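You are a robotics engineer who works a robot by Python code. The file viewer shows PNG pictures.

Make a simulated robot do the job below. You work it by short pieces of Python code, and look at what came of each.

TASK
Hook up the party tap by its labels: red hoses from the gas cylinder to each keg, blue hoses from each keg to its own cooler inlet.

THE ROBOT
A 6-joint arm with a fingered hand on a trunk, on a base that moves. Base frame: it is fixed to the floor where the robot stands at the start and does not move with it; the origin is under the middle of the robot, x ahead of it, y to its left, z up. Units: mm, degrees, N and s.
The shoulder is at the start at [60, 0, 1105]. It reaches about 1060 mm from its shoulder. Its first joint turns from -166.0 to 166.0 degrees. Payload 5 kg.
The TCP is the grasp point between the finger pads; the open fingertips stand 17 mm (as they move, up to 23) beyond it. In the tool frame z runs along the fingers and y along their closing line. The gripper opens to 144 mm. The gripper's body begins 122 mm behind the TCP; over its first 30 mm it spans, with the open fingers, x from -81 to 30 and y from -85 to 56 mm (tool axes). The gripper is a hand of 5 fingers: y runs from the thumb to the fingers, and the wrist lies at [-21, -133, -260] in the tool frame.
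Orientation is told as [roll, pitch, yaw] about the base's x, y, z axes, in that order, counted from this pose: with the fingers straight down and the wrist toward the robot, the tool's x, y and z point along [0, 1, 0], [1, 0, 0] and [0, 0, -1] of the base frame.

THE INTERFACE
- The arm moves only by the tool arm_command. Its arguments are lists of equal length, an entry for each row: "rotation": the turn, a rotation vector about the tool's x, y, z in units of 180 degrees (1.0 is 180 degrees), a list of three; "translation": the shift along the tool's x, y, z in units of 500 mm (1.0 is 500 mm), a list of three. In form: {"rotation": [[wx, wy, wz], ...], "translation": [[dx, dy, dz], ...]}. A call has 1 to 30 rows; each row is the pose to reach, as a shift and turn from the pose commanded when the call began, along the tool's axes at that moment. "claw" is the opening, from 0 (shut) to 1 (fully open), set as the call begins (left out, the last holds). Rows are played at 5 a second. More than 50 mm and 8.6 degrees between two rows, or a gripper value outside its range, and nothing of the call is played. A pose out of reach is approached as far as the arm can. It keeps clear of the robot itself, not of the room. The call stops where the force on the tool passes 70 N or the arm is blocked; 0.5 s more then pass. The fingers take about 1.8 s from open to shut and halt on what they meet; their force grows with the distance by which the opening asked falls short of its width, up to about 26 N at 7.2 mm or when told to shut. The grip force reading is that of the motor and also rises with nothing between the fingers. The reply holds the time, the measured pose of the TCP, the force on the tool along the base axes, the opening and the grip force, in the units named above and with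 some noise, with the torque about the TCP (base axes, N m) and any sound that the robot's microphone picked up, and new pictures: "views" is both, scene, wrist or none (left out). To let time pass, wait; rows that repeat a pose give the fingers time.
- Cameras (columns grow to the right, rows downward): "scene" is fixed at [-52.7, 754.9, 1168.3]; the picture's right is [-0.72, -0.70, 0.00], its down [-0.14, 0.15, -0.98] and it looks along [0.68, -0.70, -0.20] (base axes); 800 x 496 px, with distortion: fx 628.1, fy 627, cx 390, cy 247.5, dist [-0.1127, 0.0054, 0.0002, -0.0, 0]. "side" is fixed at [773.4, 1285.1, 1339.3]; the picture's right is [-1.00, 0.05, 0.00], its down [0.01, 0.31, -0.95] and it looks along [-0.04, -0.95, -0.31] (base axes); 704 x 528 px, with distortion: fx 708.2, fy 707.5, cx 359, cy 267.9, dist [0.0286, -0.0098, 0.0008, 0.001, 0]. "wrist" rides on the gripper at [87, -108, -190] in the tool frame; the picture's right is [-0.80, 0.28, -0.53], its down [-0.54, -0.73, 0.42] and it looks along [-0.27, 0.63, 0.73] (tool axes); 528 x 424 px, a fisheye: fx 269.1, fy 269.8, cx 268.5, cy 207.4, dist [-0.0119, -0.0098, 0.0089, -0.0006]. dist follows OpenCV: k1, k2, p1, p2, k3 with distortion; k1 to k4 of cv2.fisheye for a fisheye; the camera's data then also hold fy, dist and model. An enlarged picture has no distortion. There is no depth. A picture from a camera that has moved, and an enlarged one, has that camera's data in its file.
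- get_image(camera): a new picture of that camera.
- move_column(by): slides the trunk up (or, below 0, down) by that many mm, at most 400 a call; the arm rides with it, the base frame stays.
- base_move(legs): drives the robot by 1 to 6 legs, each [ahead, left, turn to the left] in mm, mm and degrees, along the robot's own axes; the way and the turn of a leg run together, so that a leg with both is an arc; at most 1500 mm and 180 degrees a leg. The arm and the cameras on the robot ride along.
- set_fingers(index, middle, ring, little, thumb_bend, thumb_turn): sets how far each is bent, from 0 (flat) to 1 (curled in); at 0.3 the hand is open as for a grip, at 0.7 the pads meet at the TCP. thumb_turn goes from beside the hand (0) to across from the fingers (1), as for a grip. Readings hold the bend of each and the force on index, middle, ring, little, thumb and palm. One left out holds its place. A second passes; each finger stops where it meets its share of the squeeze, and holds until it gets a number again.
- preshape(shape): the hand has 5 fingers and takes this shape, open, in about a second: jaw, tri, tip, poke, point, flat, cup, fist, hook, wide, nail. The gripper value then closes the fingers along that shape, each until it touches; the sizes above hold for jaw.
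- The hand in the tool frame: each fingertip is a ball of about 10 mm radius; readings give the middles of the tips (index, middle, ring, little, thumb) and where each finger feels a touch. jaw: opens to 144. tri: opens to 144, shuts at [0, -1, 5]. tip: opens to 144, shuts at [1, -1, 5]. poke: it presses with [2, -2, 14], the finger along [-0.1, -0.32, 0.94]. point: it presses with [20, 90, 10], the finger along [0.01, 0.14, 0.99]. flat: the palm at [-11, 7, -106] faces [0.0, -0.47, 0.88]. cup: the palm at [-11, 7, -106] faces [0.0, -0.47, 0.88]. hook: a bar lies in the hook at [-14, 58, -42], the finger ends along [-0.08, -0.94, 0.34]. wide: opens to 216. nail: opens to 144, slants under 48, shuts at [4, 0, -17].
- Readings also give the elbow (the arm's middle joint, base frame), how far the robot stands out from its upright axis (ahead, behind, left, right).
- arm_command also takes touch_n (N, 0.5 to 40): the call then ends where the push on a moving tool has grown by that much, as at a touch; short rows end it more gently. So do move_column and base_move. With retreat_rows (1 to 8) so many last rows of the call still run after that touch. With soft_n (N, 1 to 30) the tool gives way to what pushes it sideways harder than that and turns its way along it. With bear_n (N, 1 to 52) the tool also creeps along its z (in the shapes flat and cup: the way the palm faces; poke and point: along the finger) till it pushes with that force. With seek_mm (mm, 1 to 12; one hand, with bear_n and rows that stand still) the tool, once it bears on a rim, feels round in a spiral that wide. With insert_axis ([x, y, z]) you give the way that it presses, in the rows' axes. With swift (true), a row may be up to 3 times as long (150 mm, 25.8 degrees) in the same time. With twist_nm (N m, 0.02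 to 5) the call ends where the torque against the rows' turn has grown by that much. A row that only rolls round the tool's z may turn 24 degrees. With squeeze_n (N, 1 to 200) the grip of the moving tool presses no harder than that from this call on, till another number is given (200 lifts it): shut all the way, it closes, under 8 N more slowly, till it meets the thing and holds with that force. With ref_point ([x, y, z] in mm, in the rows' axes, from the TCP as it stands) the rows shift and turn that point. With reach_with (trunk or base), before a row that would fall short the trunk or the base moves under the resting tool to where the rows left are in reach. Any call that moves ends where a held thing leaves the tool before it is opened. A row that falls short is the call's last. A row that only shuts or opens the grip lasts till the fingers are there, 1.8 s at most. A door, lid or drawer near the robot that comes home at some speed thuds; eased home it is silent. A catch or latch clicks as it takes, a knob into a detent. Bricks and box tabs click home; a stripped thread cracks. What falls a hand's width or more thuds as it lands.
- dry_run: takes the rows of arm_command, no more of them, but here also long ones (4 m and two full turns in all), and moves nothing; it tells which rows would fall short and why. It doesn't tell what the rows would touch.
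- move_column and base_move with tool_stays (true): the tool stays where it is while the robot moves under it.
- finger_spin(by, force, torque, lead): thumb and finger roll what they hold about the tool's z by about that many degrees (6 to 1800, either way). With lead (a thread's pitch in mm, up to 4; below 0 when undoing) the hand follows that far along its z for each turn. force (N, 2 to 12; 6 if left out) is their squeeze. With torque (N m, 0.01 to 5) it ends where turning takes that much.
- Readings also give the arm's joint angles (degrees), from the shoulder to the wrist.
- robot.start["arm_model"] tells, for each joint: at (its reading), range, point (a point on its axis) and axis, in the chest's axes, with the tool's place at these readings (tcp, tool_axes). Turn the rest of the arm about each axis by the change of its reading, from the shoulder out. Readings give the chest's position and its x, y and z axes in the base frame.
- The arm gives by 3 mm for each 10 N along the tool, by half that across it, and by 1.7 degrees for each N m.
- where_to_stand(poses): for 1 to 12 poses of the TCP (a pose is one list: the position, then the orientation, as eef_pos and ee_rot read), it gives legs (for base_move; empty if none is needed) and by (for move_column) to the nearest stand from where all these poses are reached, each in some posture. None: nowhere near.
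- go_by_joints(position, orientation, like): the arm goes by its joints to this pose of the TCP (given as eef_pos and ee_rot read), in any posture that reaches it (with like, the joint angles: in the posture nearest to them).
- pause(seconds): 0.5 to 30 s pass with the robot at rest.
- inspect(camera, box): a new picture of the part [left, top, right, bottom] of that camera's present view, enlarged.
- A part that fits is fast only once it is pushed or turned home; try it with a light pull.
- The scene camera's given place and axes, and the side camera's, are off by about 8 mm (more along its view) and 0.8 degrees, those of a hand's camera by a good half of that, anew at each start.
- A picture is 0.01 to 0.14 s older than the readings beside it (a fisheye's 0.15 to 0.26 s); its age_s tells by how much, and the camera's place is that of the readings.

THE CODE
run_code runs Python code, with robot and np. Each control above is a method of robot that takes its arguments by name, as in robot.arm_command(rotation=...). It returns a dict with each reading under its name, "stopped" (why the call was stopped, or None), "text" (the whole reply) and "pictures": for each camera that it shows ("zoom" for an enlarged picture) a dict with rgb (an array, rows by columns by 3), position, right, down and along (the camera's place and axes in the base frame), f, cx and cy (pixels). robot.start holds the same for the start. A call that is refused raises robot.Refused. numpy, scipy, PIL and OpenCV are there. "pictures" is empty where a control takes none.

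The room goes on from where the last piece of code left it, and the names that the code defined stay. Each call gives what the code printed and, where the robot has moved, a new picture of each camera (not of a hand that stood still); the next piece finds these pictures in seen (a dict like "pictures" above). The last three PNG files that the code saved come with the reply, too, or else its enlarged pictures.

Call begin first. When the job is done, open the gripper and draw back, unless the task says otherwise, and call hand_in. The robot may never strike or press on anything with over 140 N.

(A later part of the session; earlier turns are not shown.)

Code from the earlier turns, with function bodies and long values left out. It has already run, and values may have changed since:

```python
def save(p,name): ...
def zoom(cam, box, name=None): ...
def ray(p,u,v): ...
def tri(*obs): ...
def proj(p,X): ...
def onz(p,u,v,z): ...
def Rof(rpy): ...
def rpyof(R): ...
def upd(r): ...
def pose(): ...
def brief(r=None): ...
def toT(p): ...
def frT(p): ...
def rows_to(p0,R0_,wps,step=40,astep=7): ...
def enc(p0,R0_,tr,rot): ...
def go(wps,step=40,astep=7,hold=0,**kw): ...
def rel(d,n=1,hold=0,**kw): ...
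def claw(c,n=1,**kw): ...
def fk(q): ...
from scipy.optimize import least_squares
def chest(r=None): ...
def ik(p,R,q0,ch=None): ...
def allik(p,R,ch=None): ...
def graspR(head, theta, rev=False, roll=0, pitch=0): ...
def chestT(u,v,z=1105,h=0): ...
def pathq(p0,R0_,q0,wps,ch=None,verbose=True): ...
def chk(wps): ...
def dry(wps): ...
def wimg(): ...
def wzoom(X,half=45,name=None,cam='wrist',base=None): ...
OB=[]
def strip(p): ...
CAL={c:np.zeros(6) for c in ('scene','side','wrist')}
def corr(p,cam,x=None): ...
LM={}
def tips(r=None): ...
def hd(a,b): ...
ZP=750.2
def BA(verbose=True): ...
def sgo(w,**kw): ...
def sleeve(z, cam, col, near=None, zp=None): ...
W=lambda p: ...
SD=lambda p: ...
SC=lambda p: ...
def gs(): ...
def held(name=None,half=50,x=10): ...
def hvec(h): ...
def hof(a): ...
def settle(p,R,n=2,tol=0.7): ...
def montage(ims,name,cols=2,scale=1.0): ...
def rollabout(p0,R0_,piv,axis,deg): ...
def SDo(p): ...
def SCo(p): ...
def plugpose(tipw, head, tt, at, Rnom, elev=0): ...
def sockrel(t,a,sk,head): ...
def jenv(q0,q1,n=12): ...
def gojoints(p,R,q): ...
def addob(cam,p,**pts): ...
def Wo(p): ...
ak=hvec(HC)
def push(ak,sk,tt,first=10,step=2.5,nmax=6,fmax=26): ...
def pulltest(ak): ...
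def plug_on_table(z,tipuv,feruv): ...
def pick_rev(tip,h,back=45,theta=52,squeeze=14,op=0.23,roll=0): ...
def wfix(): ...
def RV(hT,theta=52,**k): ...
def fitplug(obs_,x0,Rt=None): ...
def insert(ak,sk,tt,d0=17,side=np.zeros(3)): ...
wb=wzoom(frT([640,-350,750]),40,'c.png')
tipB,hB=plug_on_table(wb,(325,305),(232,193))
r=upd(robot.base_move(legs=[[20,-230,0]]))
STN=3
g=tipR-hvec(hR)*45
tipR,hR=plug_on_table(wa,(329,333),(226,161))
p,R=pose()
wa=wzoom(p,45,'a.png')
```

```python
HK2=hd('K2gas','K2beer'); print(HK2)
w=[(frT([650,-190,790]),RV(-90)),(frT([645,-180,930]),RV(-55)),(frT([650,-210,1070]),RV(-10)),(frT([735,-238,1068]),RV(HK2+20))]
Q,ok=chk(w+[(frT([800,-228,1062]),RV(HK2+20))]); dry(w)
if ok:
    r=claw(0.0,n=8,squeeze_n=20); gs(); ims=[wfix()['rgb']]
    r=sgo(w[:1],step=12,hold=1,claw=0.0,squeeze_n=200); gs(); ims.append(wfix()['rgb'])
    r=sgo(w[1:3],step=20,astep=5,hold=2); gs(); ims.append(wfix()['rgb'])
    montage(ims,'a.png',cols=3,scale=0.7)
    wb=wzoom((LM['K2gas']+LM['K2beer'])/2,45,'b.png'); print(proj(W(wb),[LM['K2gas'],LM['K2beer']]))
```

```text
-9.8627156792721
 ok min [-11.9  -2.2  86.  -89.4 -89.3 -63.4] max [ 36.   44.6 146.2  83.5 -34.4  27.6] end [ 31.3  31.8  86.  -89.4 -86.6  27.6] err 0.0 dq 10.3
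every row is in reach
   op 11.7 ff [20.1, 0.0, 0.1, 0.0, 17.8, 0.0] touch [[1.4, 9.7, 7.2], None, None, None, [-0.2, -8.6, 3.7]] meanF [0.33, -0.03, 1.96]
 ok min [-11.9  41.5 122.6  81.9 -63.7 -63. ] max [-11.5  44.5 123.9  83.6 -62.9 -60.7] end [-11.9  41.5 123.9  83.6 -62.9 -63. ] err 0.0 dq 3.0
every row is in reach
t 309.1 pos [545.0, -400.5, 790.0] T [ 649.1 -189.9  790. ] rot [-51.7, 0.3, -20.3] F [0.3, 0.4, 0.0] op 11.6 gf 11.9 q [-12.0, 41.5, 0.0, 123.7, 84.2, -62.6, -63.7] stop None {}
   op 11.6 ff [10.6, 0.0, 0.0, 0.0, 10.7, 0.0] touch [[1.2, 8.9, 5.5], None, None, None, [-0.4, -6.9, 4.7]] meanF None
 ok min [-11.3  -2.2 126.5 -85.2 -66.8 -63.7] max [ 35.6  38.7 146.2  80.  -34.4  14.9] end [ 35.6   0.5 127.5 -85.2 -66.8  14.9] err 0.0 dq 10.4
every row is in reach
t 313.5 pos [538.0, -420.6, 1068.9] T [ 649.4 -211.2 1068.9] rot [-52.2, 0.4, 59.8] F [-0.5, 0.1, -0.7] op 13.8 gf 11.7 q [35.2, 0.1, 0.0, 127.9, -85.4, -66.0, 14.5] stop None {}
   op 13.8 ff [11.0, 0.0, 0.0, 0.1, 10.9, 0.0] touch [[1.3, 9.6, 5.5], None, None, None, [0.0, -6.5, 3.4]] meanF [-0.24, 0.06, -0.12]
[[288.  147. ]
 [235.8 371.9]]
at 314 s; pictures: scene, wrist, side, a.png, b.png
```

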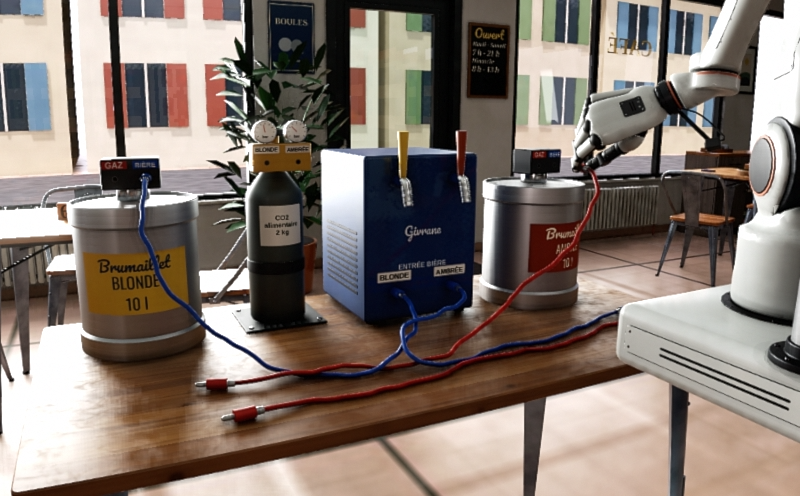

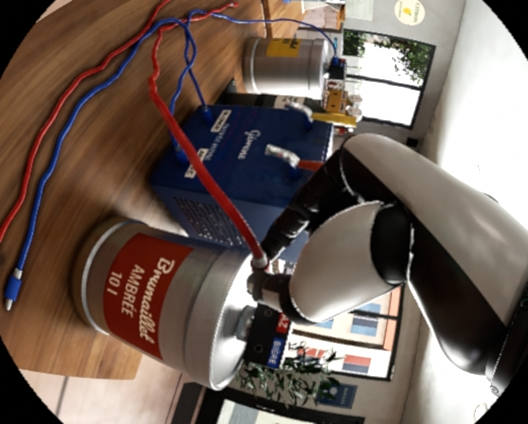

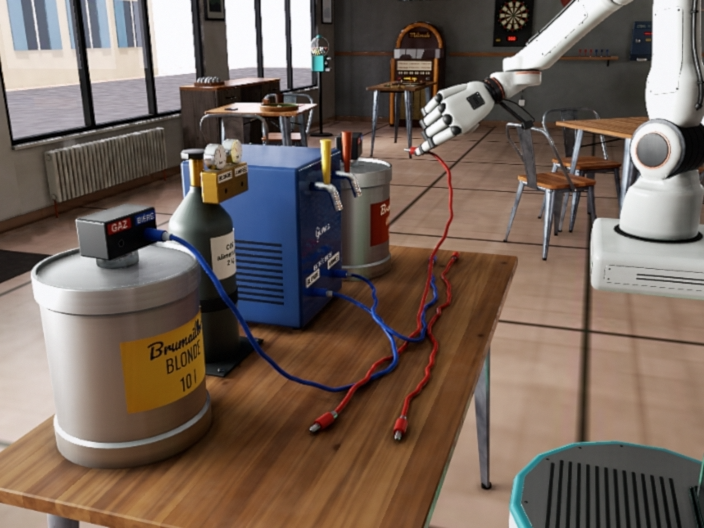

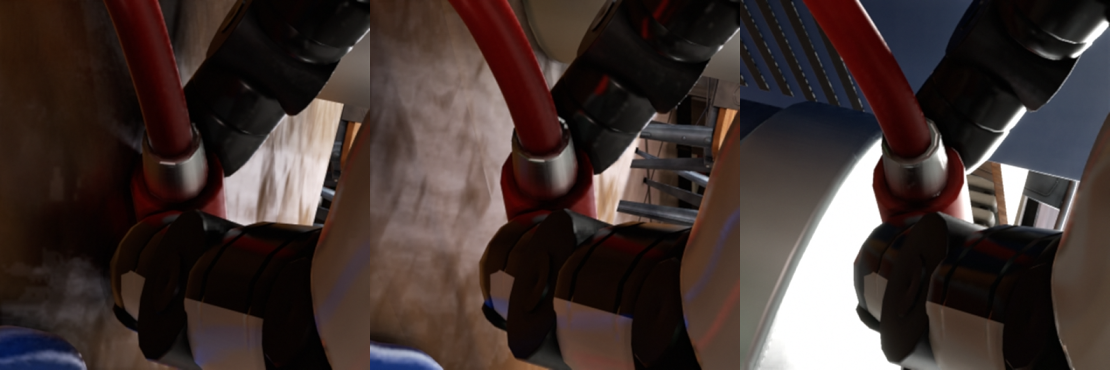

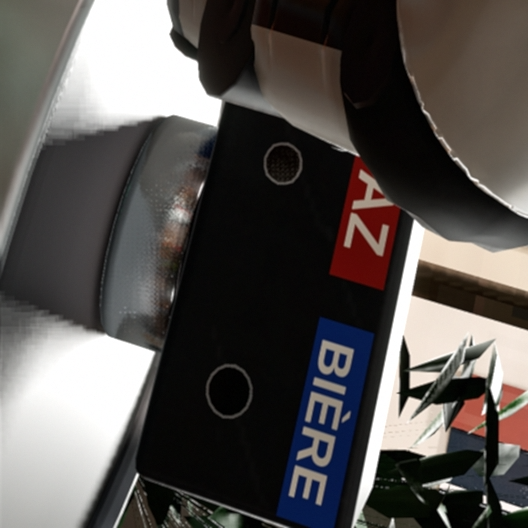

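```python
addob('wrist',wb,K2gas=(283,163),K2beer=(229,390))
SO={}
def BA(verbose=True):
    names=sorted({o[2] for o in OB}); cams=['scene','side','wrist']; st=sorted({o[1].get('stn',1) for o in OB if o[0]=='wrist'}-{1})
    x0=np.r_[np.concatenate([CAL[c] for c in cams]),np.concatenate([tri(*[(corr(o[1],o[0]),o[3],o[4]) for o in OB if o[2]==n])[0] for n in names]),np.zeros(3*len(st))]
    k0=18+3*len(names)
    def res(x,raw=False):
        out=[]
        for cam,p,n,u,v in OB:
            i=cams.index(cam);q=corr(p,cam,x[6*i:6*i+6]);j=names.index(n);X=x[18+3*j:21+3*j]
            if cam=='wrist' and p.get('stn',1)!=1: k=k0+3*st.index(p['stn']); q['position']=q['position']+x[k:k+3]
            d=np.linalg.norm(X-q['position']);e=(proj(q,X)-[u,v])/q['f']*d
            s=(0.4 if cam!='wrist' else np.hypot(0.5,d*0.002))*(2 if 'tip' in n else 1)
            out.append(e if raw else e/s)
        if raw: return out
        pr=np.r_[x[:12]/np.tile([6,6,10,.6,.6,.6],2),x[12:18]/[3.5,3.5,5,.35,.35,.35],[(x[20+3*j]-ZP)/1.0 for j,n in enumerate(names) if 'tip' in n],x[k0:]/np.tile([2.5,2.5,1],len(st))]
        return np.r_[np.concatenate(out),pr]
    s=least_squares(res,x0);x=s.x;C=np.linalg.inv(s.jac.T@s.jac);sd=np.sqrt(np.diag(C))
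    for i,c in enumerate(cams):
        CAL[c]=x[6*i:6*i+6]
        if verbose: print(c,np.round(CAL[c],2).tolist())
    for j,n in enumerate(names):
        LM[n]=x[18+3*j:21+3*j]
        if verbose and 'tip' not in n: print(n,toT(LM[n]),sd[18+3*j:21+3*j])
    for k,s_ in enumerate(st): SO[s_]=x[k0+3*k:k0+3*k+3]; print('stn',s_,toT(SO[s_]))
    for o,e in zip(OB,res(x,True)):
        if np.linalg.norm(e)>1.0: print(o[0],o[2],e)
    print('cost',s.cost,len(OB))
BA()
def Wo(p): q=W(p);q['position']=q['position']+SO.get(STN,0);return q
HK2=hd('K2gas','K2beer'); print(HK2)
sk=LM['K2gas']; ak=hvec(HK2)
r=sgo([(frT([730,-241,1066]),RV(HK2+20))],step=20,astep=5,hold=3); gs()
p,R=pose()
wa=wzoom(p,45,'a.png'); sc=wzoom(p+ak*25,40,'c.png',cam='scene'); sb=wzoom(p+ak*30,35,'b.png',cam='side')
```

```text
scene [2.02, -1.93, 2.48, -0.36, 0.02, -0.31]
side [0.29, 1.35, 5.83, -0.4, 0.1, 0.14]
wrist [0.92, 1.58, 2.8, 0.42, 0.1, 0.17]
Cam [803.3   8.6 810.6] [1.2 1.2 1. ]
Cbl [804.1 139.1 810.8] [1.  1.  0.9]
Gam [ 868.5  317.1 1076.5] [1.  0.8 0.7]
Gbl [ 868.7  379.2 1076.6] [1.  0.8 0.7]
K1beer [ 884.2  599.3 1056.3] [0.9 0.7 0.7]
K1gas [ 890.9  652.9 1056.2] [0.9 0.7 0.8]
K2beer [ 823.9 -279.1 1056.8] [1.5 2.  1.1]
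K2gas [ 814.4 -225.9 1056.8] [1.4 1.8 1. ]
stn 2 [-1.6  0.9  0.5]
stn 3 [-0.3  1.7 -0.2]
wrist K2beer [-1.   0.3]
wrist Gam [1.2 0.2]
wrist B1Ltip [-1.   0.2]
wrist B1Ltip [ 0.2 -1.3]
cost 7.044600932216443 48
-9.790806298574026
 ok min [ 35.7   3.7  97.5 -89.3 -89.5  15.1] max [ 36.2  23.9 124.1 -86.1 -69.3  23.5] end [ 36.1  23.9  97.5 -89.3 -89.5  23.5] err 0.0 dq 5.0
every row is in reach
t 316.1 pos [604.5, -475.6, 1066.1] T [ 730.7 -240.2 1066.1] rot [-52.0, -0.3, 80.3] F [-0.1, 0.2, 0.3] op 12.5 gf 11.4 q [35.9, 23.7, 0.0, 97.5, -89.2, -89.7, 23.9] stop None {}
   op 12.5 ff [10.3, 0.0, 0.0, 0.1, 10.0, 0.0] touch [[1.1, 9.7, 5.4], None, None, None, [0.1, -7.4, 4.3]] meanF [-0.02, 0.07, -0.15]
at 318 s; pictures: scene, wrist, side, a.png, c.png, b.png
```

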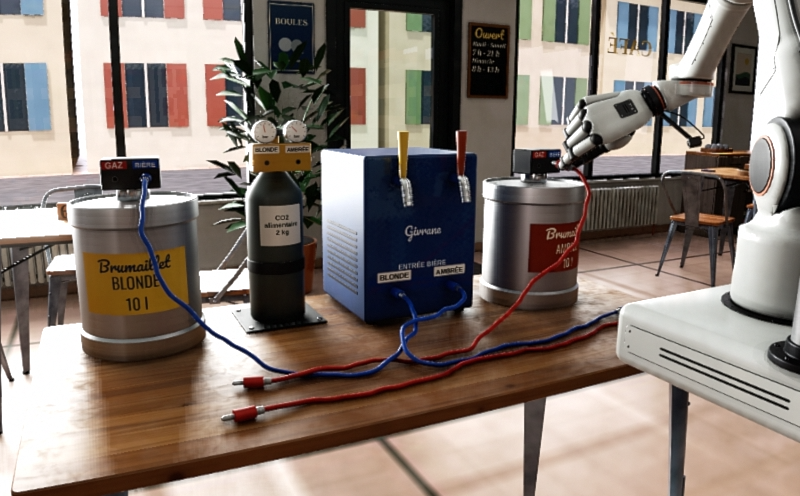

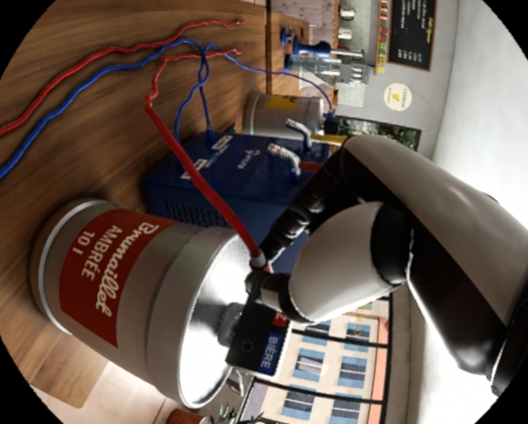

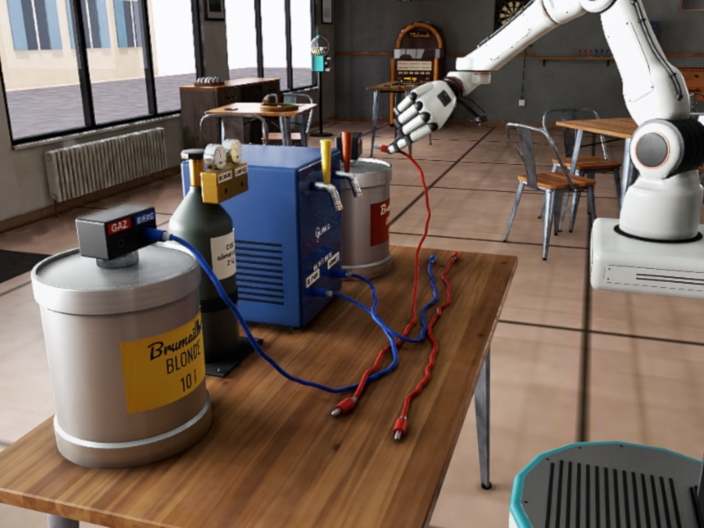

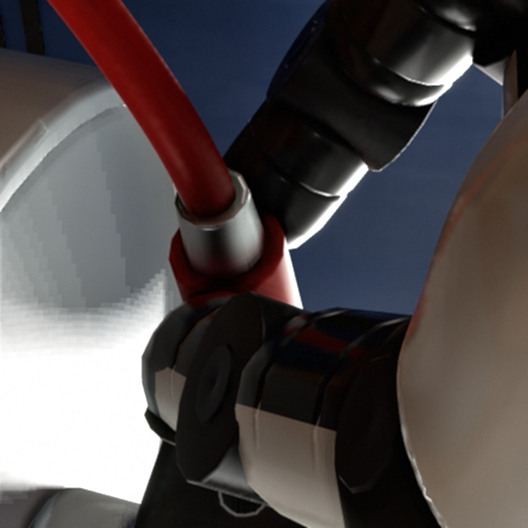

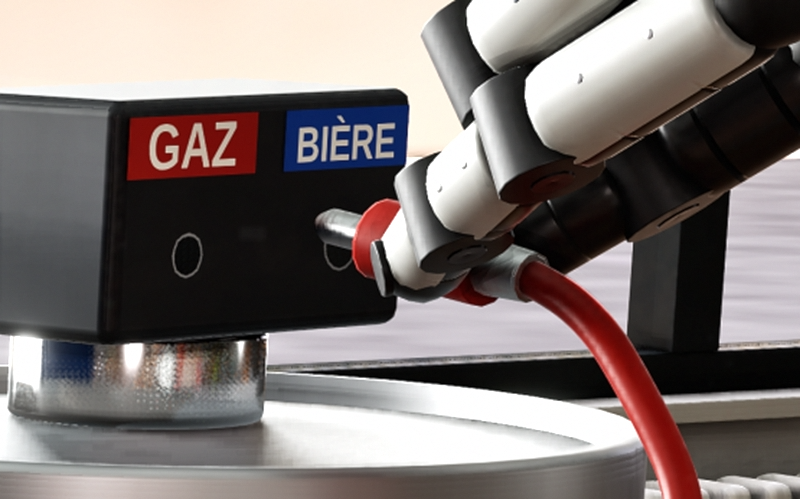

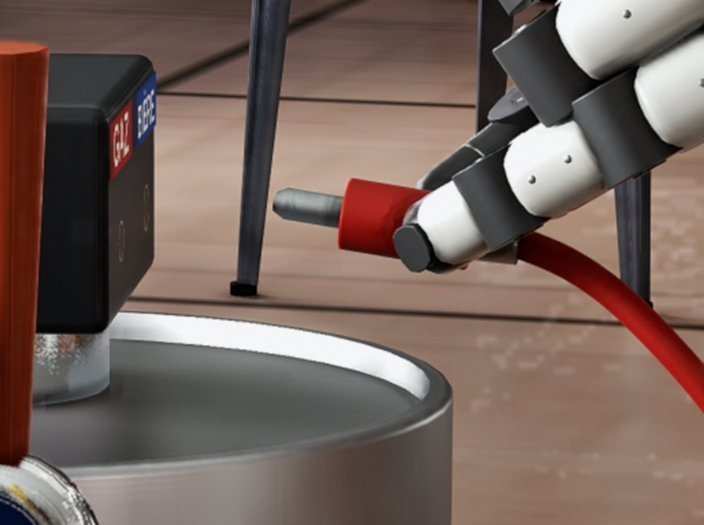

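```python
ob=[(Wo(wa),212,197,62),(Wo(wa),228,252,50),(SC(sc),532,277,62),(SC(sc),319,223,0),(SC(sc),382,238,18),(SD(sb),273,203,0),(SD(sb),345,214,18),(SD(sb),521,241,62)]
for Rt in (None,R):
    t,a,e=fitplug(ob,np.r_[p+ak*40,HK2,0],Rt); print(e); sockrel(t,a,sk,HK2)
print(proj(SC(sc),sk),proj(SD(sb),sk))
tt,at=R.T@(t-p),R.T@a; print(tt,np.round(at,3).tolist())
def lineup(sk,head,tt,at,d=9,half=35):
    global wa,sb,sc,p,R
    p,R=pose(); ak=hvec(head)
    w=[plugpose(sk-ak*d,head,tt,at,R)]
    r=sgo(w,step=12,astep=3,hold=3); settle(*w[-1],n=1,tol=1.0); gs()
    p,R=pose(); print('pose err',toT(p-w[-1][0]))
    wa=wzoom(p,45,'a.png'); sc=wzoom(p+ak*20,half,'c.png',cam='scene'); sb=wzoom(p+ak*20,half,'b.png',cam='side')
    L=np.array([sk-ak*s for s in (0,d,d+18,d+50,d+62)])
    print('side',proj(SD(sb),L).tolist().__repr__()[:0],np.round(proj(SD(sb),L)).tolist());print('scene',np.round(proj(SC(sc),L)).tolist());print('wrist',np.round(proj(Wo(wa),L)).tolist())
lineup(sk,HK2,tt,at)
```

```text
0.596651460863697
tip rel socket: along -37.8 left -0.5 up 9.9 | yaw err -3.2 elev 6.8
0.5947865461938022
tip rel socket: along -37.8 left -0.1 up 10.0 | yaw err -2.7 elev 6.9
[186.4 254.9] [120.8 241.2]
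[-29.5  -1.   36.6] [-0.705, -0.048, 0.707]
 ok min [ 32.7  25.9  85.4 -94.2 -93.3  27.8] max [ 34.9  30.2  93.6 -90.9 -90.6  36.2] end [ 32.7  30.2  85.4 -94.2 -93.3  36.2] err 0.0 dq 4.3
every row is in reach
t 319.2 pos [632.9, -481.5, 1061.2] T [ 759.4 -236.  1061.2] rot [-45.0, -0.4, 82.9] F [0.4, -0.4, -0.4] op 13.3 gf 11.8 q [32.6, 30.0, 0.0, 85.6, -94.3, -93.2, 36.3] stop None {}
   op 13.2 ff [10.5, 0.1, 0.1, 0.1, 10.2, 0.0] touch [[0.5, 8.9, 5.3], None, None, None, [0.0, -8.2, 4.3]] meanF [0.23, -0.03, -0.15]
pose err [-0.2 -0.5 -0.5]
side  [[194.0, 227.0], [229.0, 227.0], [300.0, 228.0], [427.0, 231.0], [475.0, 232.0]]
scene [[247.0, 244.0], [282.0, 247.0], [353.0, 253.0], [483.0, 265.0], [533.0, 270.0]]
wrist [[295.0, 440.0], [286.0, 414.0], [268.0, 359.0], [230.0, 246.0], [214.0, 198.0]]
at 322 s; pictures: scene, wrist, side, a.png, c.png, b.png
```

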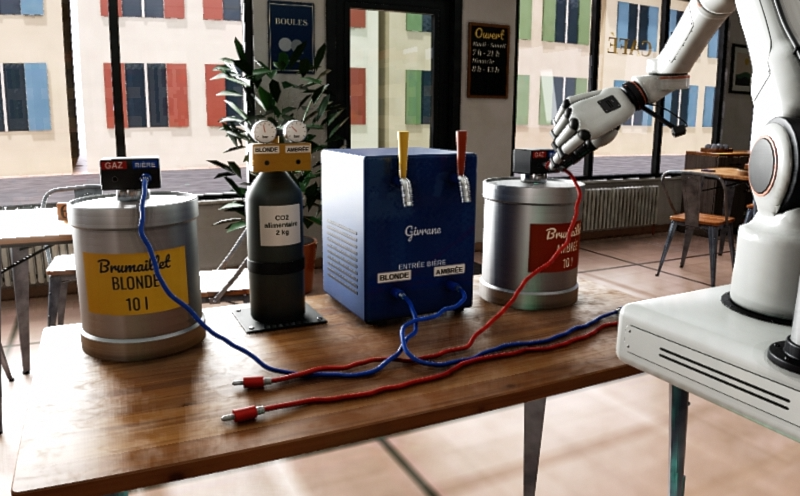

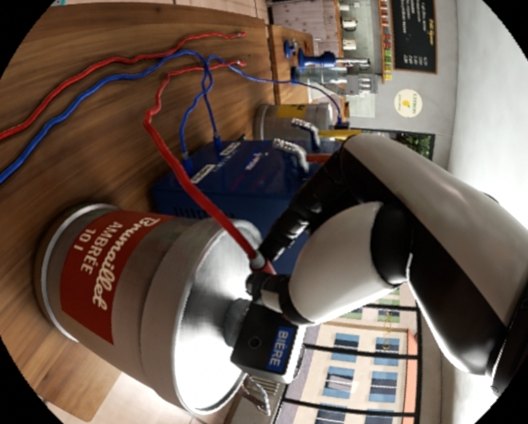

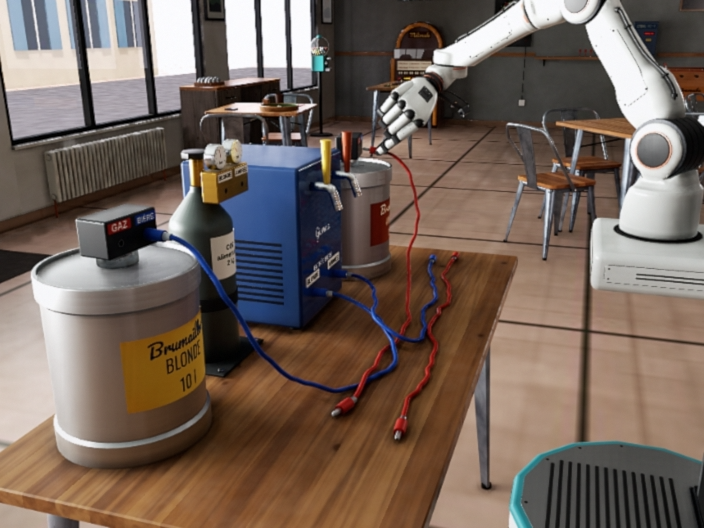

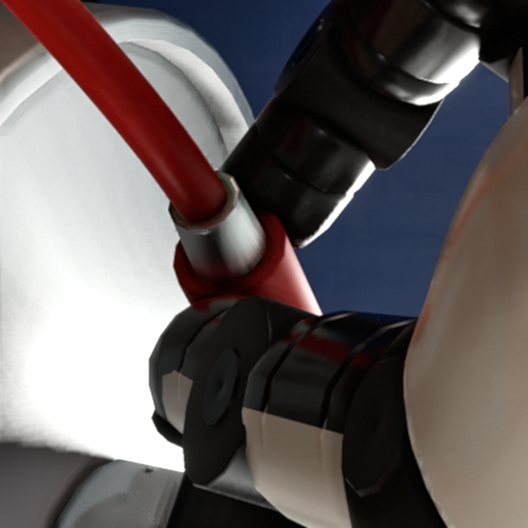

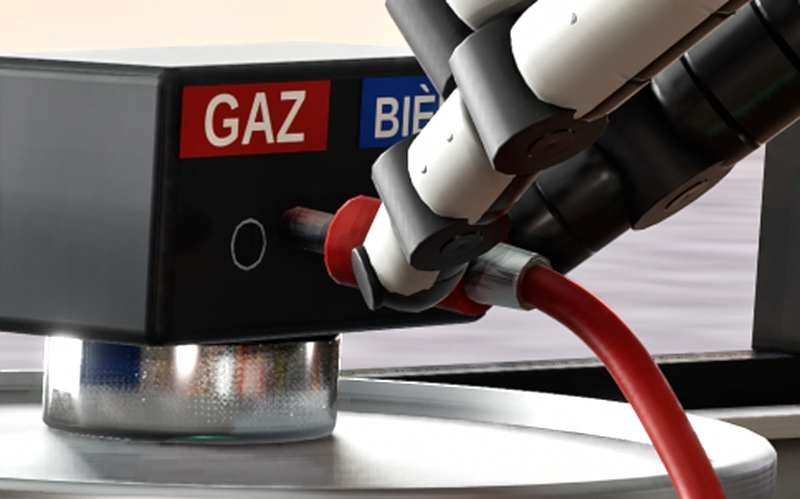

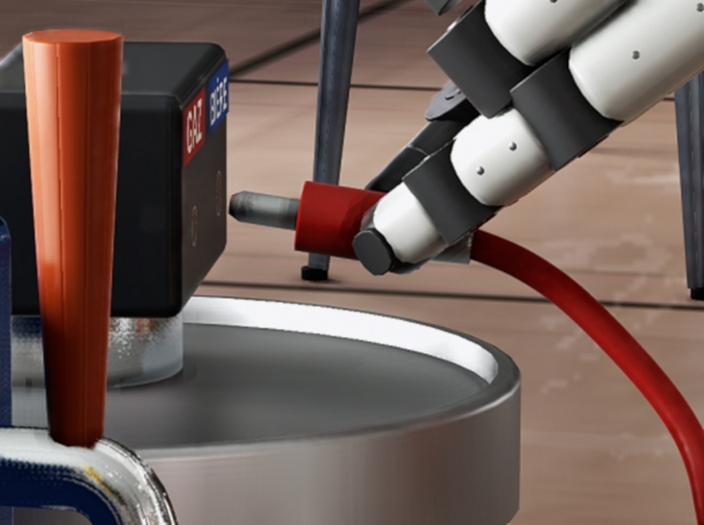

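```python
r=claw(0.0,n=3,squeeze_n=100); gs(); print(r['gripper_force'])
p0,R0_=pose()
Rup=rollabout(p0,R0_,p0,hvec(HK2-90),10)[1]
r=go([(p0+frT([-10,-35,45]),Rup),(p0-ak*3,R0_)],step=15,astep=4,hold=4); brief(); gs()
p,R=pose()
wa=wzoom(p,45,'a.png'); sc=wzoom(p+ak*20,35,'c.png',cam='scene'); sb=wzoom(p+ak*20,35,'b.png',cam='side')
```

```text
op 13.2 ff [10.8, 0.1, 0.0, 0.0, 10.6, 0.0] touch [[1.2, 8.1, 5.0], None, None, None, [-0.8, -7.7, 4.2]] meanF [-0.1, 0.59, -0.27]
12.0
t 329.5 pos [631.3, -480.9, 1060.9] T [ 757.7 -236.  1060.9] rot [-45.2, -0.7, 83.0] F [-0.3, -0.5, -0.2] op 12.8 gf 11.5 q [32.9, 29.9, 0.0, 85.7, -94.0, -93.7, 36.3] stop None {}
   op 12.8 ff [10.9, 0.1, 0.0, 0.0, 10.8, 0.0] touch [[1.4, 8.2, 5.6], None, None, None, [0.0, -8.6, 4.3]] meanF [0.31, 0.18, -0.54]
at 330 s; pictures: scene, wrist, side, a.png, c.png, b.png
```

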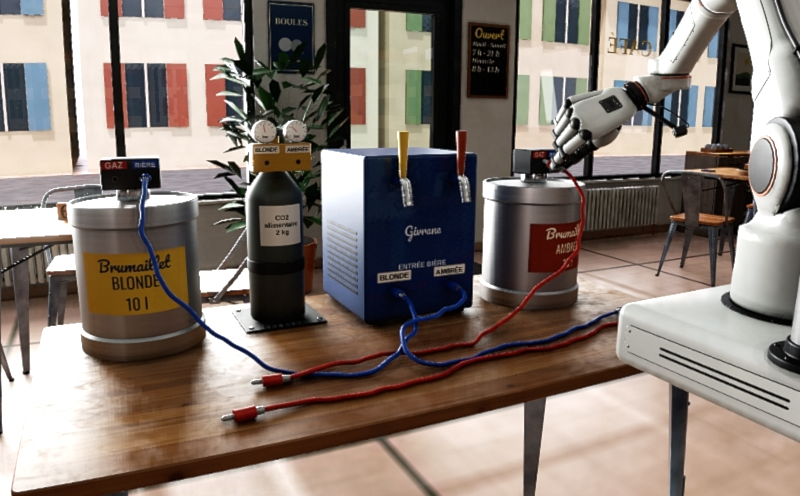

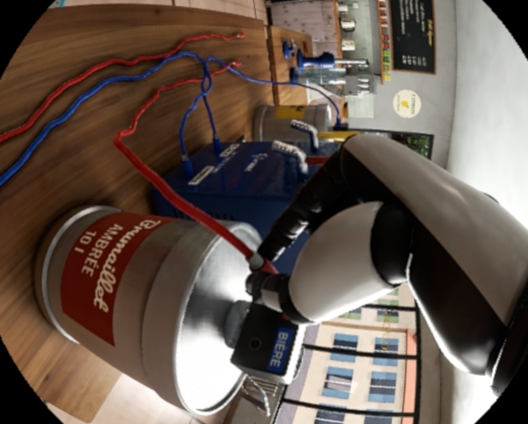

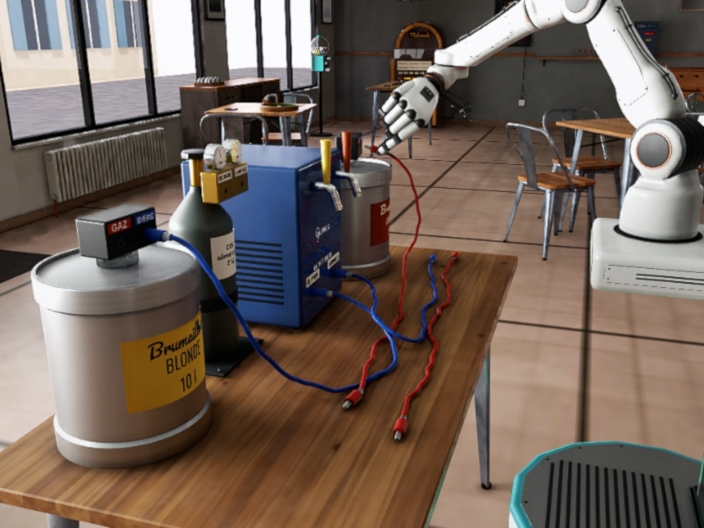

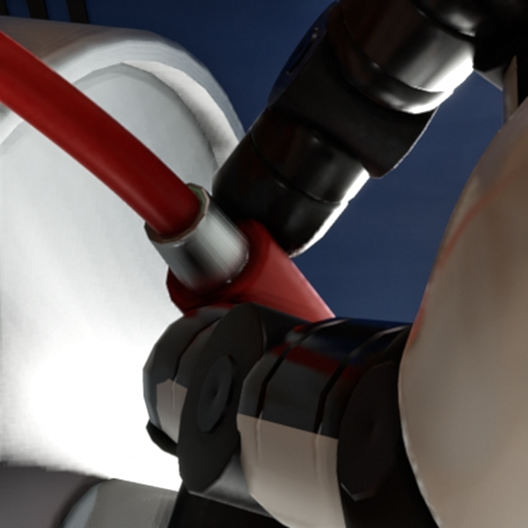

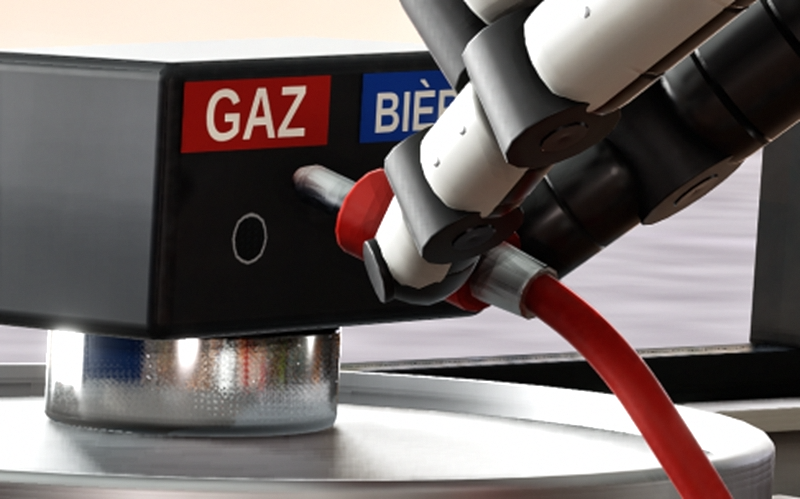

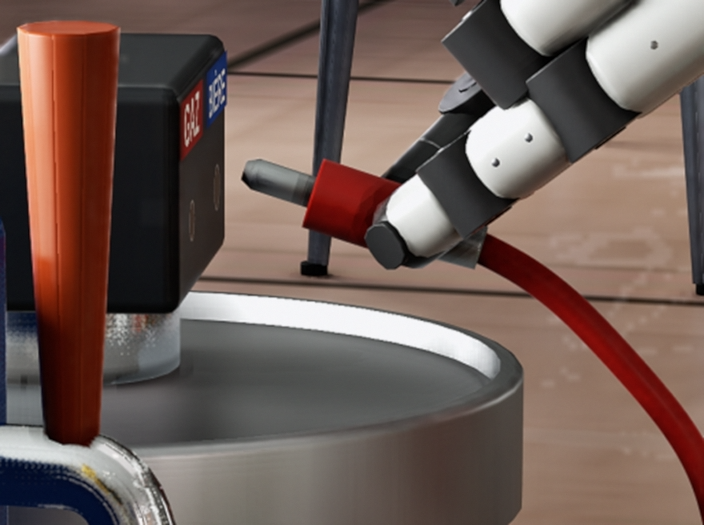

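```python
from scipy import ndimage as ndi
pin=tt-at*43
def front_center(z,guess,col='r',rad=60):
    rgb=np.asarray(z['rgb']).astype(float);R_,G_,B_=rgb[...,0],rgb[...,1],rgb[...,2]
    m=((R_>G_*3.0+12)&(R_>B_*3.0+12)) if col=='r' else ((B_>R_*2.2+10)&(B_>G_*1.4+8))
    m=ndi.binary_opening(m,iterations=2); lab,n=ndi.label(m)
    best=None
    for i in range(1,n+1):
        ys,xs=np.nonzero(lab==i)
        if len(xs)<600: continue
        d=np.hypot(xs.mean()-guess[0],ys.mean()-guess[1])
        if best is None or d<best[0]: best=(d,xs,ys)
    _,xs,ys=best; P=np.stack([xs,ys],1).astype(float)
    return P
def measure_side(z,p,R,pin,yawdir,col='r',el0=10):
    c=p+R@pin; cam=SD(z); el=el0
    P=front_center(z,proj(cam,c+yawdir*15),col)
    for it in range(4):
        a=yawdir*np.cos(np.radians(el))+np.array([0,0,np.sin(np.radians(el))])
        d=proj(cam,c+a*25)-proj(cam,c); sc_=np.linalg.norm(d)/25; d/=np.linalg.norm(d); n=np.array([-d[1],d[0]])
        s=P@d; k=(s>s.max()-8*sc_)&(s<s.max()-3*sc_); mid=(np.percentile(P[k]@n,1)+np.percentile(P[k]@n,99))/2
        uv=d*(s.max()-5.5*sc_)+n*mid
        o,rd=ray(cam,*uv); nrm=np.cross(yawdir,[0,0,1.]); X=o+rd*((c-o)@nrm)/(rd@nrm)
        el=np.degrees(np.arctan2((X-c)[2],(X-c)@yawdir))
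    a=(X-c)/np.linalg.norm(X-c)
    return c+a*43,a,el,uv
yawdir=hvec(hof(R@at))
t,a,el,uv=measure_side(sb,p,R,pin,yawdir); print(el,uv,proj(SD(sb),t),proj(SC(sc),t)); sockrel(t,a,sk,HK2)
ob=[(Wo(wa),178,215,62),(Wo(wa),222,268,50),(SC(sc),538,293,62),(SC(sc),296,177,0),(SD(sb),244,172,0),(SD(sb),314,194,18),(SD(sb),481,248,62)]
t,a,e=fitplug(ob,np.r_[p+ak*40,HK2,15],R); print(e); sockrel(t,a,sk,HK2); print(R.T@(t-a*43-p),pin)
```

```text
21.53105252658556 [331.6 198.1] [246.  162.6] [301.  168.2]
tip rel socket: along -13.8 left 1.5 up 14.9 | yaw err 0.0 elev 21.5
1.2106875286750238
tip rel socket: along -12.6 left 1.0 up 12.9 | yaw err 2.4 elev 17.0
[-0.  -1.1  5.3] [0.8 1.1 6.2]
at 330 s; pictures: none, as the robot has not moved
```

```python
pin=R.T@(t-a*43-p); yawdir=hvec(HK2+1)
t2,a2,el,uv=measure_side(sb,p,R,pin,yawdir); print(el); sockrel(t2,a2,sk,HK2)
def meas(col='r'):
    p,R=pose(); z=wzoom(p+ak*20,35,cam='side'); t,a,el,uv=measure_side(z,p,R,pin,yawdir,col); sockrel(t,a,sk,HK2); return t,a,z
if abs(el-17)<1.5:
    ims=[]
    t,a,z=meas(); ims.append(z['rgb']); p,R=pose(); tt,at=R.T@(t-p),R.T@a
    w=plugpose(sk-ak*6,HK2+1,tt,at,R,elev=-3)
    go([w],step=15,astep=5,hold=2); brief()
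    t,a,z=meas(); ims.append(z['rgb']); p,R=pose(); tt,at=R.T@(t-p),R.T@a
    d=t-sk; lat=d-(d@ak)*ak+np.array([0,0,0.7]); print('lat',lat)
    p1=p-lat+ak*(-3-d@ak)
    r=upd(robot.arm_command(**enc(p,R,[p1,p1+ak*3,p1+ak*6,p1+ak*9],[R]*4),touch_n=3.5)); brief(); gs()
    t,a,z=meas(); ims.append(z['rgb'])
    montage(ims,'a.png',cols=2,scale=0.75)
    p,R=pose(); sc=wzoom(p+ak*20,35,'c.png',cam='scene')
```

```text
17.33523537499337
tip rel socket: along -12.7 left 0.0 up 13.2 | yaw err 1.0 elev 17.3
tip rel socket: along -12.7 left 0.0 up 13.1 | yaw err 1.0 elev 17.2
t 331.0 pos [636.4, -482.7, 1065.2] T [ 763.1 -235.9 1065.2] rot [-24.8, -0.7, 82.7] F [-0.5, 0.7, -0.2] op 12.1 gf 11.5 q [27.6, 38.5, 0.0, 65.0, -102.9, -106.9, 69.3] stop None {}
tip rel socket: along -7.2 left -0.9 up -1.1 | yaw err 1.0 elev -6.2
lat [-0.2 -0.9 -0.4]
t 332.2 pos [648.8, -485.4, 1066.7] T [ 775.7 -234.2 1066.7] rot [-24.8, -0.7, 82.6] F [-1.6, -0.8, -1.2] op 12.1 gf 11.3 q [26.9, 40.5, 0.0, 61.6, -102.4, -107.6, 71.1] stop None {}
   op 12.1 ff [10.0, 0.1, 0.1, 0.0, 10.6, 0.0] touch [[0.3, 8.6, 4.7], None, None, None, [-0.1, -8.6, 5.7]] meanF None
tip rel socket: along 5.1 left -1.5 up -2.3 | yaw err 1.0 elev -9.9
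at 332 s; pictures: scene, wrist, side, a.png, c.png
```

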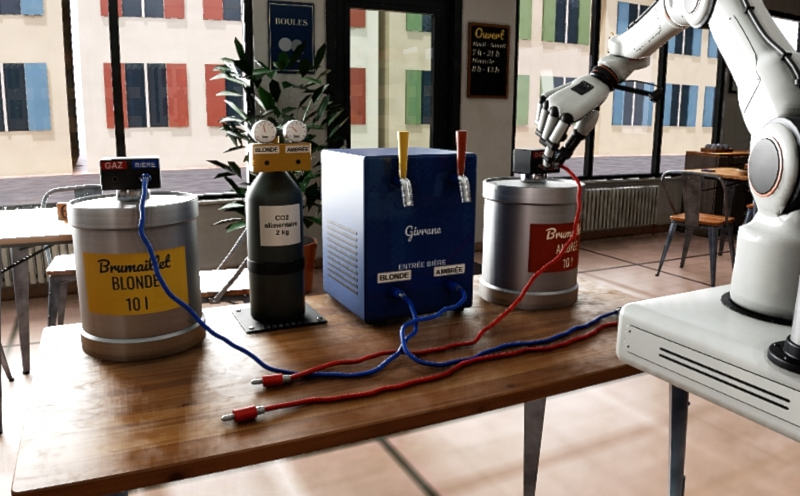

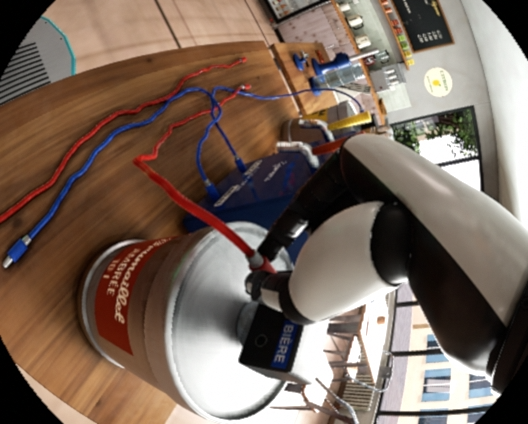

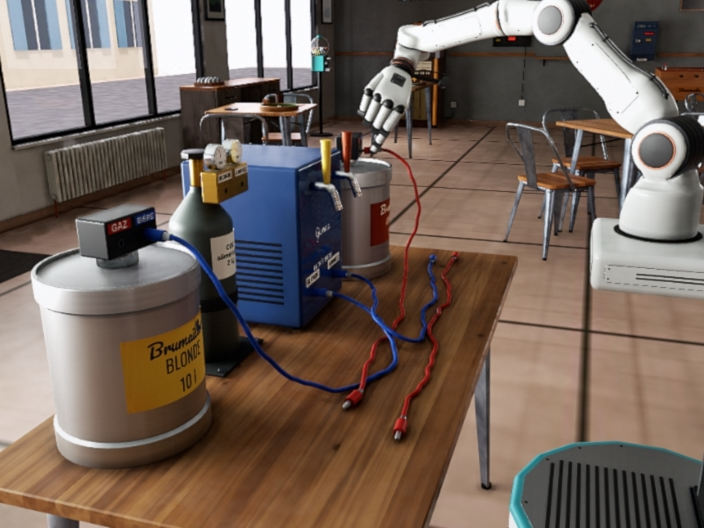

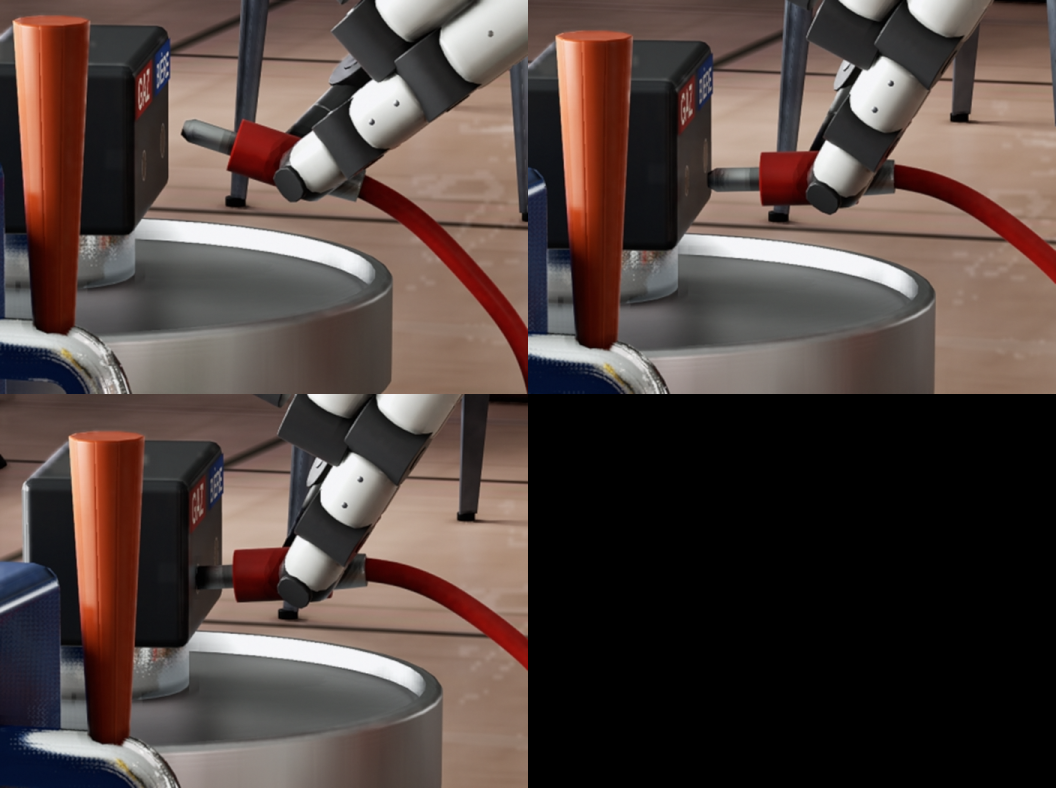

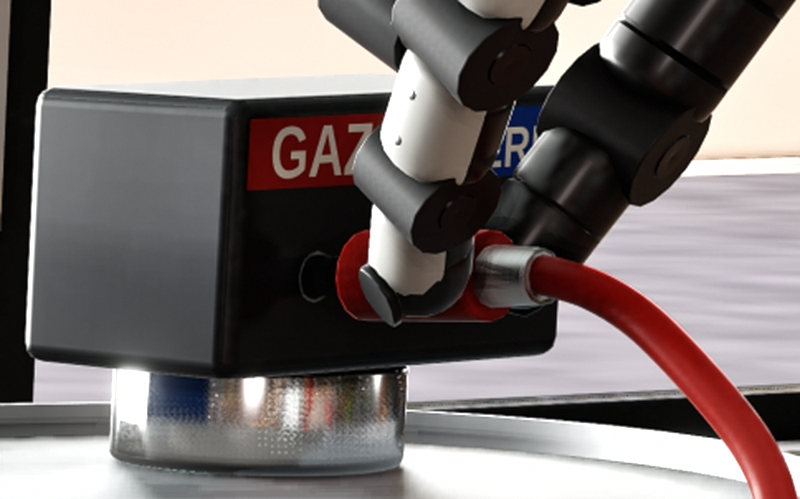

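```python
p,R=pose(); tt=R.T@(sk+ak*5-p)
r=rel(ak*4+[0,0,-2.3],n=3,hold=1,touch_n=8); brief(); gs()
r=claw(0.0,n=3,squeeze_n=200); gs()
r=push(ak,sk,tt,first=6); gs()
sb=wzoom(sk-ak*30,35,'b.png',cam='side'); sc=wzoom(sk-ak*20,35,'c.png',cam='scene')
```

```text
t 333.7 pos [655.8, -487.6, 1064.4] T [ 783.  -233.9 1064.4] rot [-25.1, -1.3, 82.4] F [1.1, -4.5, 1.5] op 13.1 gf 26.2 q [26.9, 41.6, 0.0, 60.4, -101.8, -107.6, 71.2] stop None {}
   op 13.1 ff [21.8, 0.0, 0.0, 0.0, 25.8, 0.1] touch [[6.2, 8.4, 4.4], None, None, None, [3.6, -8.0, 5.2]] meanF None
   op 12.1 ff [21.7, 0.1, 0.1, 0.0, 25.7, 0.1] touch [[6.3, 9.2, 5.1], None, None, None, [2.7, -8.1, 5.3]] meanF [1.88, -4.45, 0.89]
along 15.2 F 3.7 [-4.1, -2.1, 1.7] None [23.4, 0.0, 0.0, 0.0, 25.9, 0.0] None
along 15.4 F 5.5 [-5.8, -1.2, 2.7] None [23.7, 0.0, 0.0, 0.0, 26.1, 0.0] None
along 17.2 F 9.5 [-9.3, 2.0, 2.3] None [25.0, 0.0, 0.0, 0.0, 25.4, 0.0] None
along 21.1 F 10.4 [-10.1, 2.5, 0.2] None [25.6, 0.1, 0.0, 0.0, 24.6, 0.1] None
along 20.5 F 15.4 [-15.0, 3.5, 0.0] None [24.8, 0.0, 0.0, 0.0, 23.7, 0.0] None
along 22.4 F 14.0 [-13.7, 3.2, 1.1] snap [25.7, 0.1, 0.1, 0.1, 25.1, 0.0] None
   op 12.6 ff [25.7, 0.1, 0.1, 0.1, 25.1, 0.0] touch [[1.8, 8.6, 6.0], None, None, None, [4.3, -7.4, 4.2]] meanF None
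at 341 s; pictures: scene, wrist, side, b.png, c.png
```

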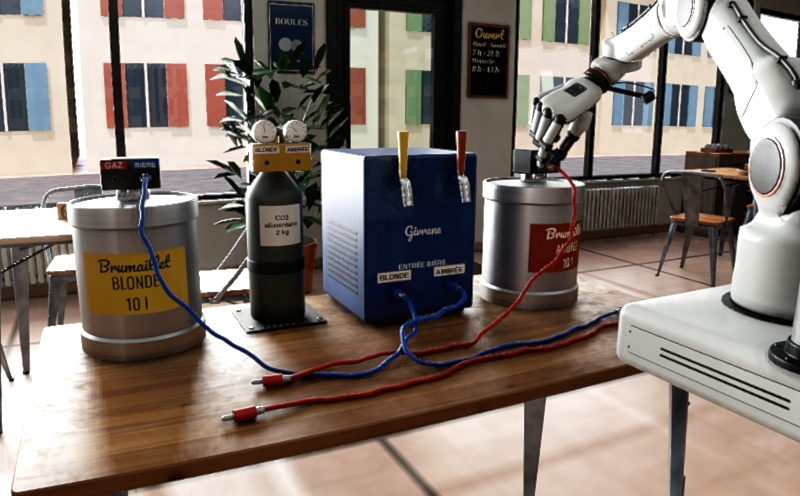

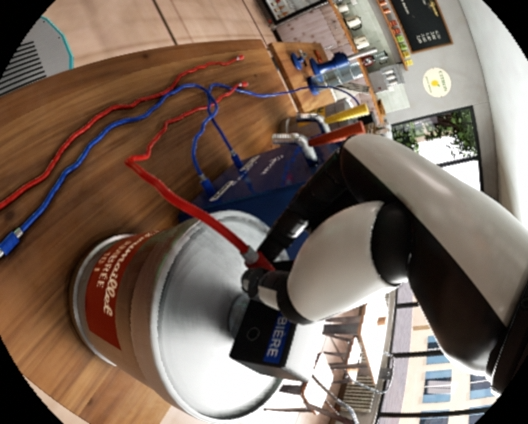

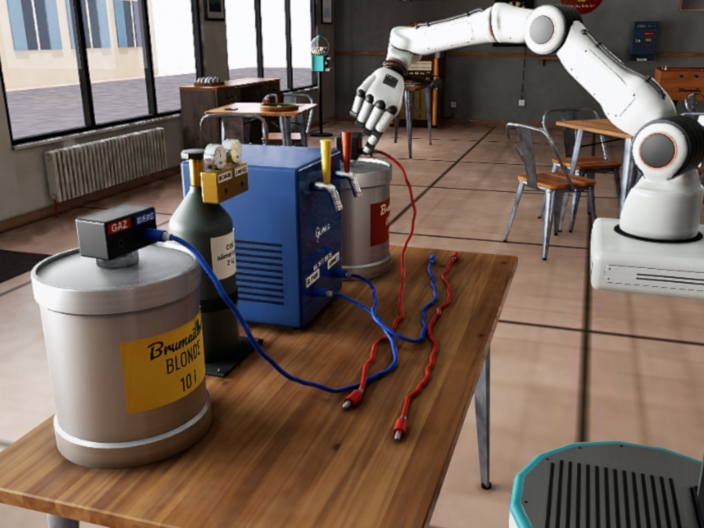

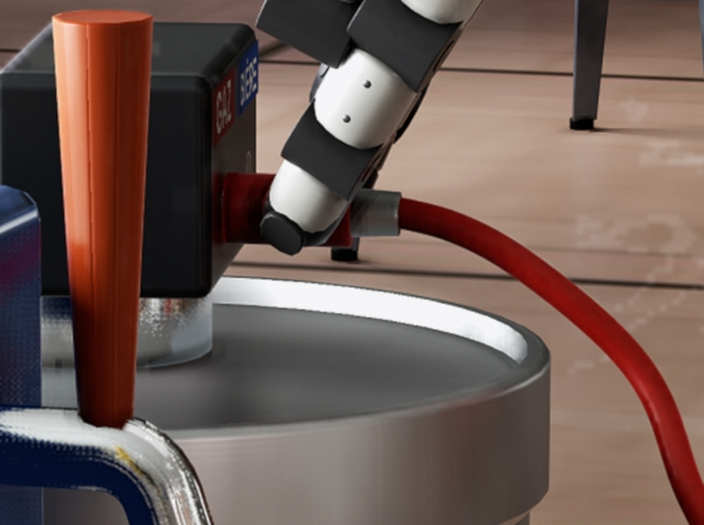

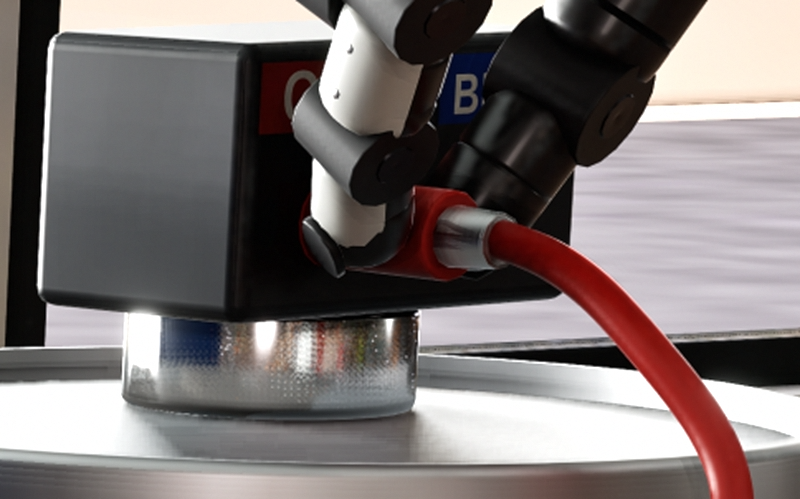

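```python
pulltest(ak)
r=claw(0.3,n=4); gs()
p,R=pose()
sgo([(p+[0,0,30]-ak*10,R),(p+[0,0,45]-ak*70,R),(frT([640,-300,1070]),RV(-10,45)),(frT([620,-340,960]),RV(-60)),(frT([638,-334,850]),RV(-85))],step=25,astep=6,hold=3)
wa=wzoom(tipB-hvec(hB)*30,45,'a.png'); print(proj(W(wa),[tipB,tipB-hvec(hB)*62]))
sb=wzoom(sk-ak*30,35,'b.png',cam='side')
```

```text
pull -8.0 [ 792.4 -229.4 1063.7] None
  pull -1.7 [ 791.9 -230.7 1063.6] None
  pull 1.5 [ 791.8 -231.4 1063. ] None
  pull 5.0 [ 791.5 -231.7 1063.1] None
   op 44.5 ff [0.0, 0.1, 0.1, 0.0, 0.0, 0.0] touch None meanF [0.04, -0.38, -0.13]
 ok min [  11.3    2.4   56.3 -103.1 -112.2  -63.6] max [ 44.3  42.7 141.7  51.7 -33.7  76.1] end [ 11.3  29.4 132.2  51.7 -52.7 -63.6] err 0.0 dq 10.0
every row is in reach
t 353.2 pos [483.1, -530.1, 851.4] T [ 635.3 -332.9  851.4] rot [-52.2, 0.1, -14.9] F [0.3, 0.4, 0.4] op 44.5 gf 0.1 q [10.9, 28.9, 0.0, 132.7, 52.4, -52.8, -64.0] stop None {}
[[321.7 333.3]
 [217.5 161.5]]
at 353 s; pictures: scene, wrist, side, a.png, b.png
```

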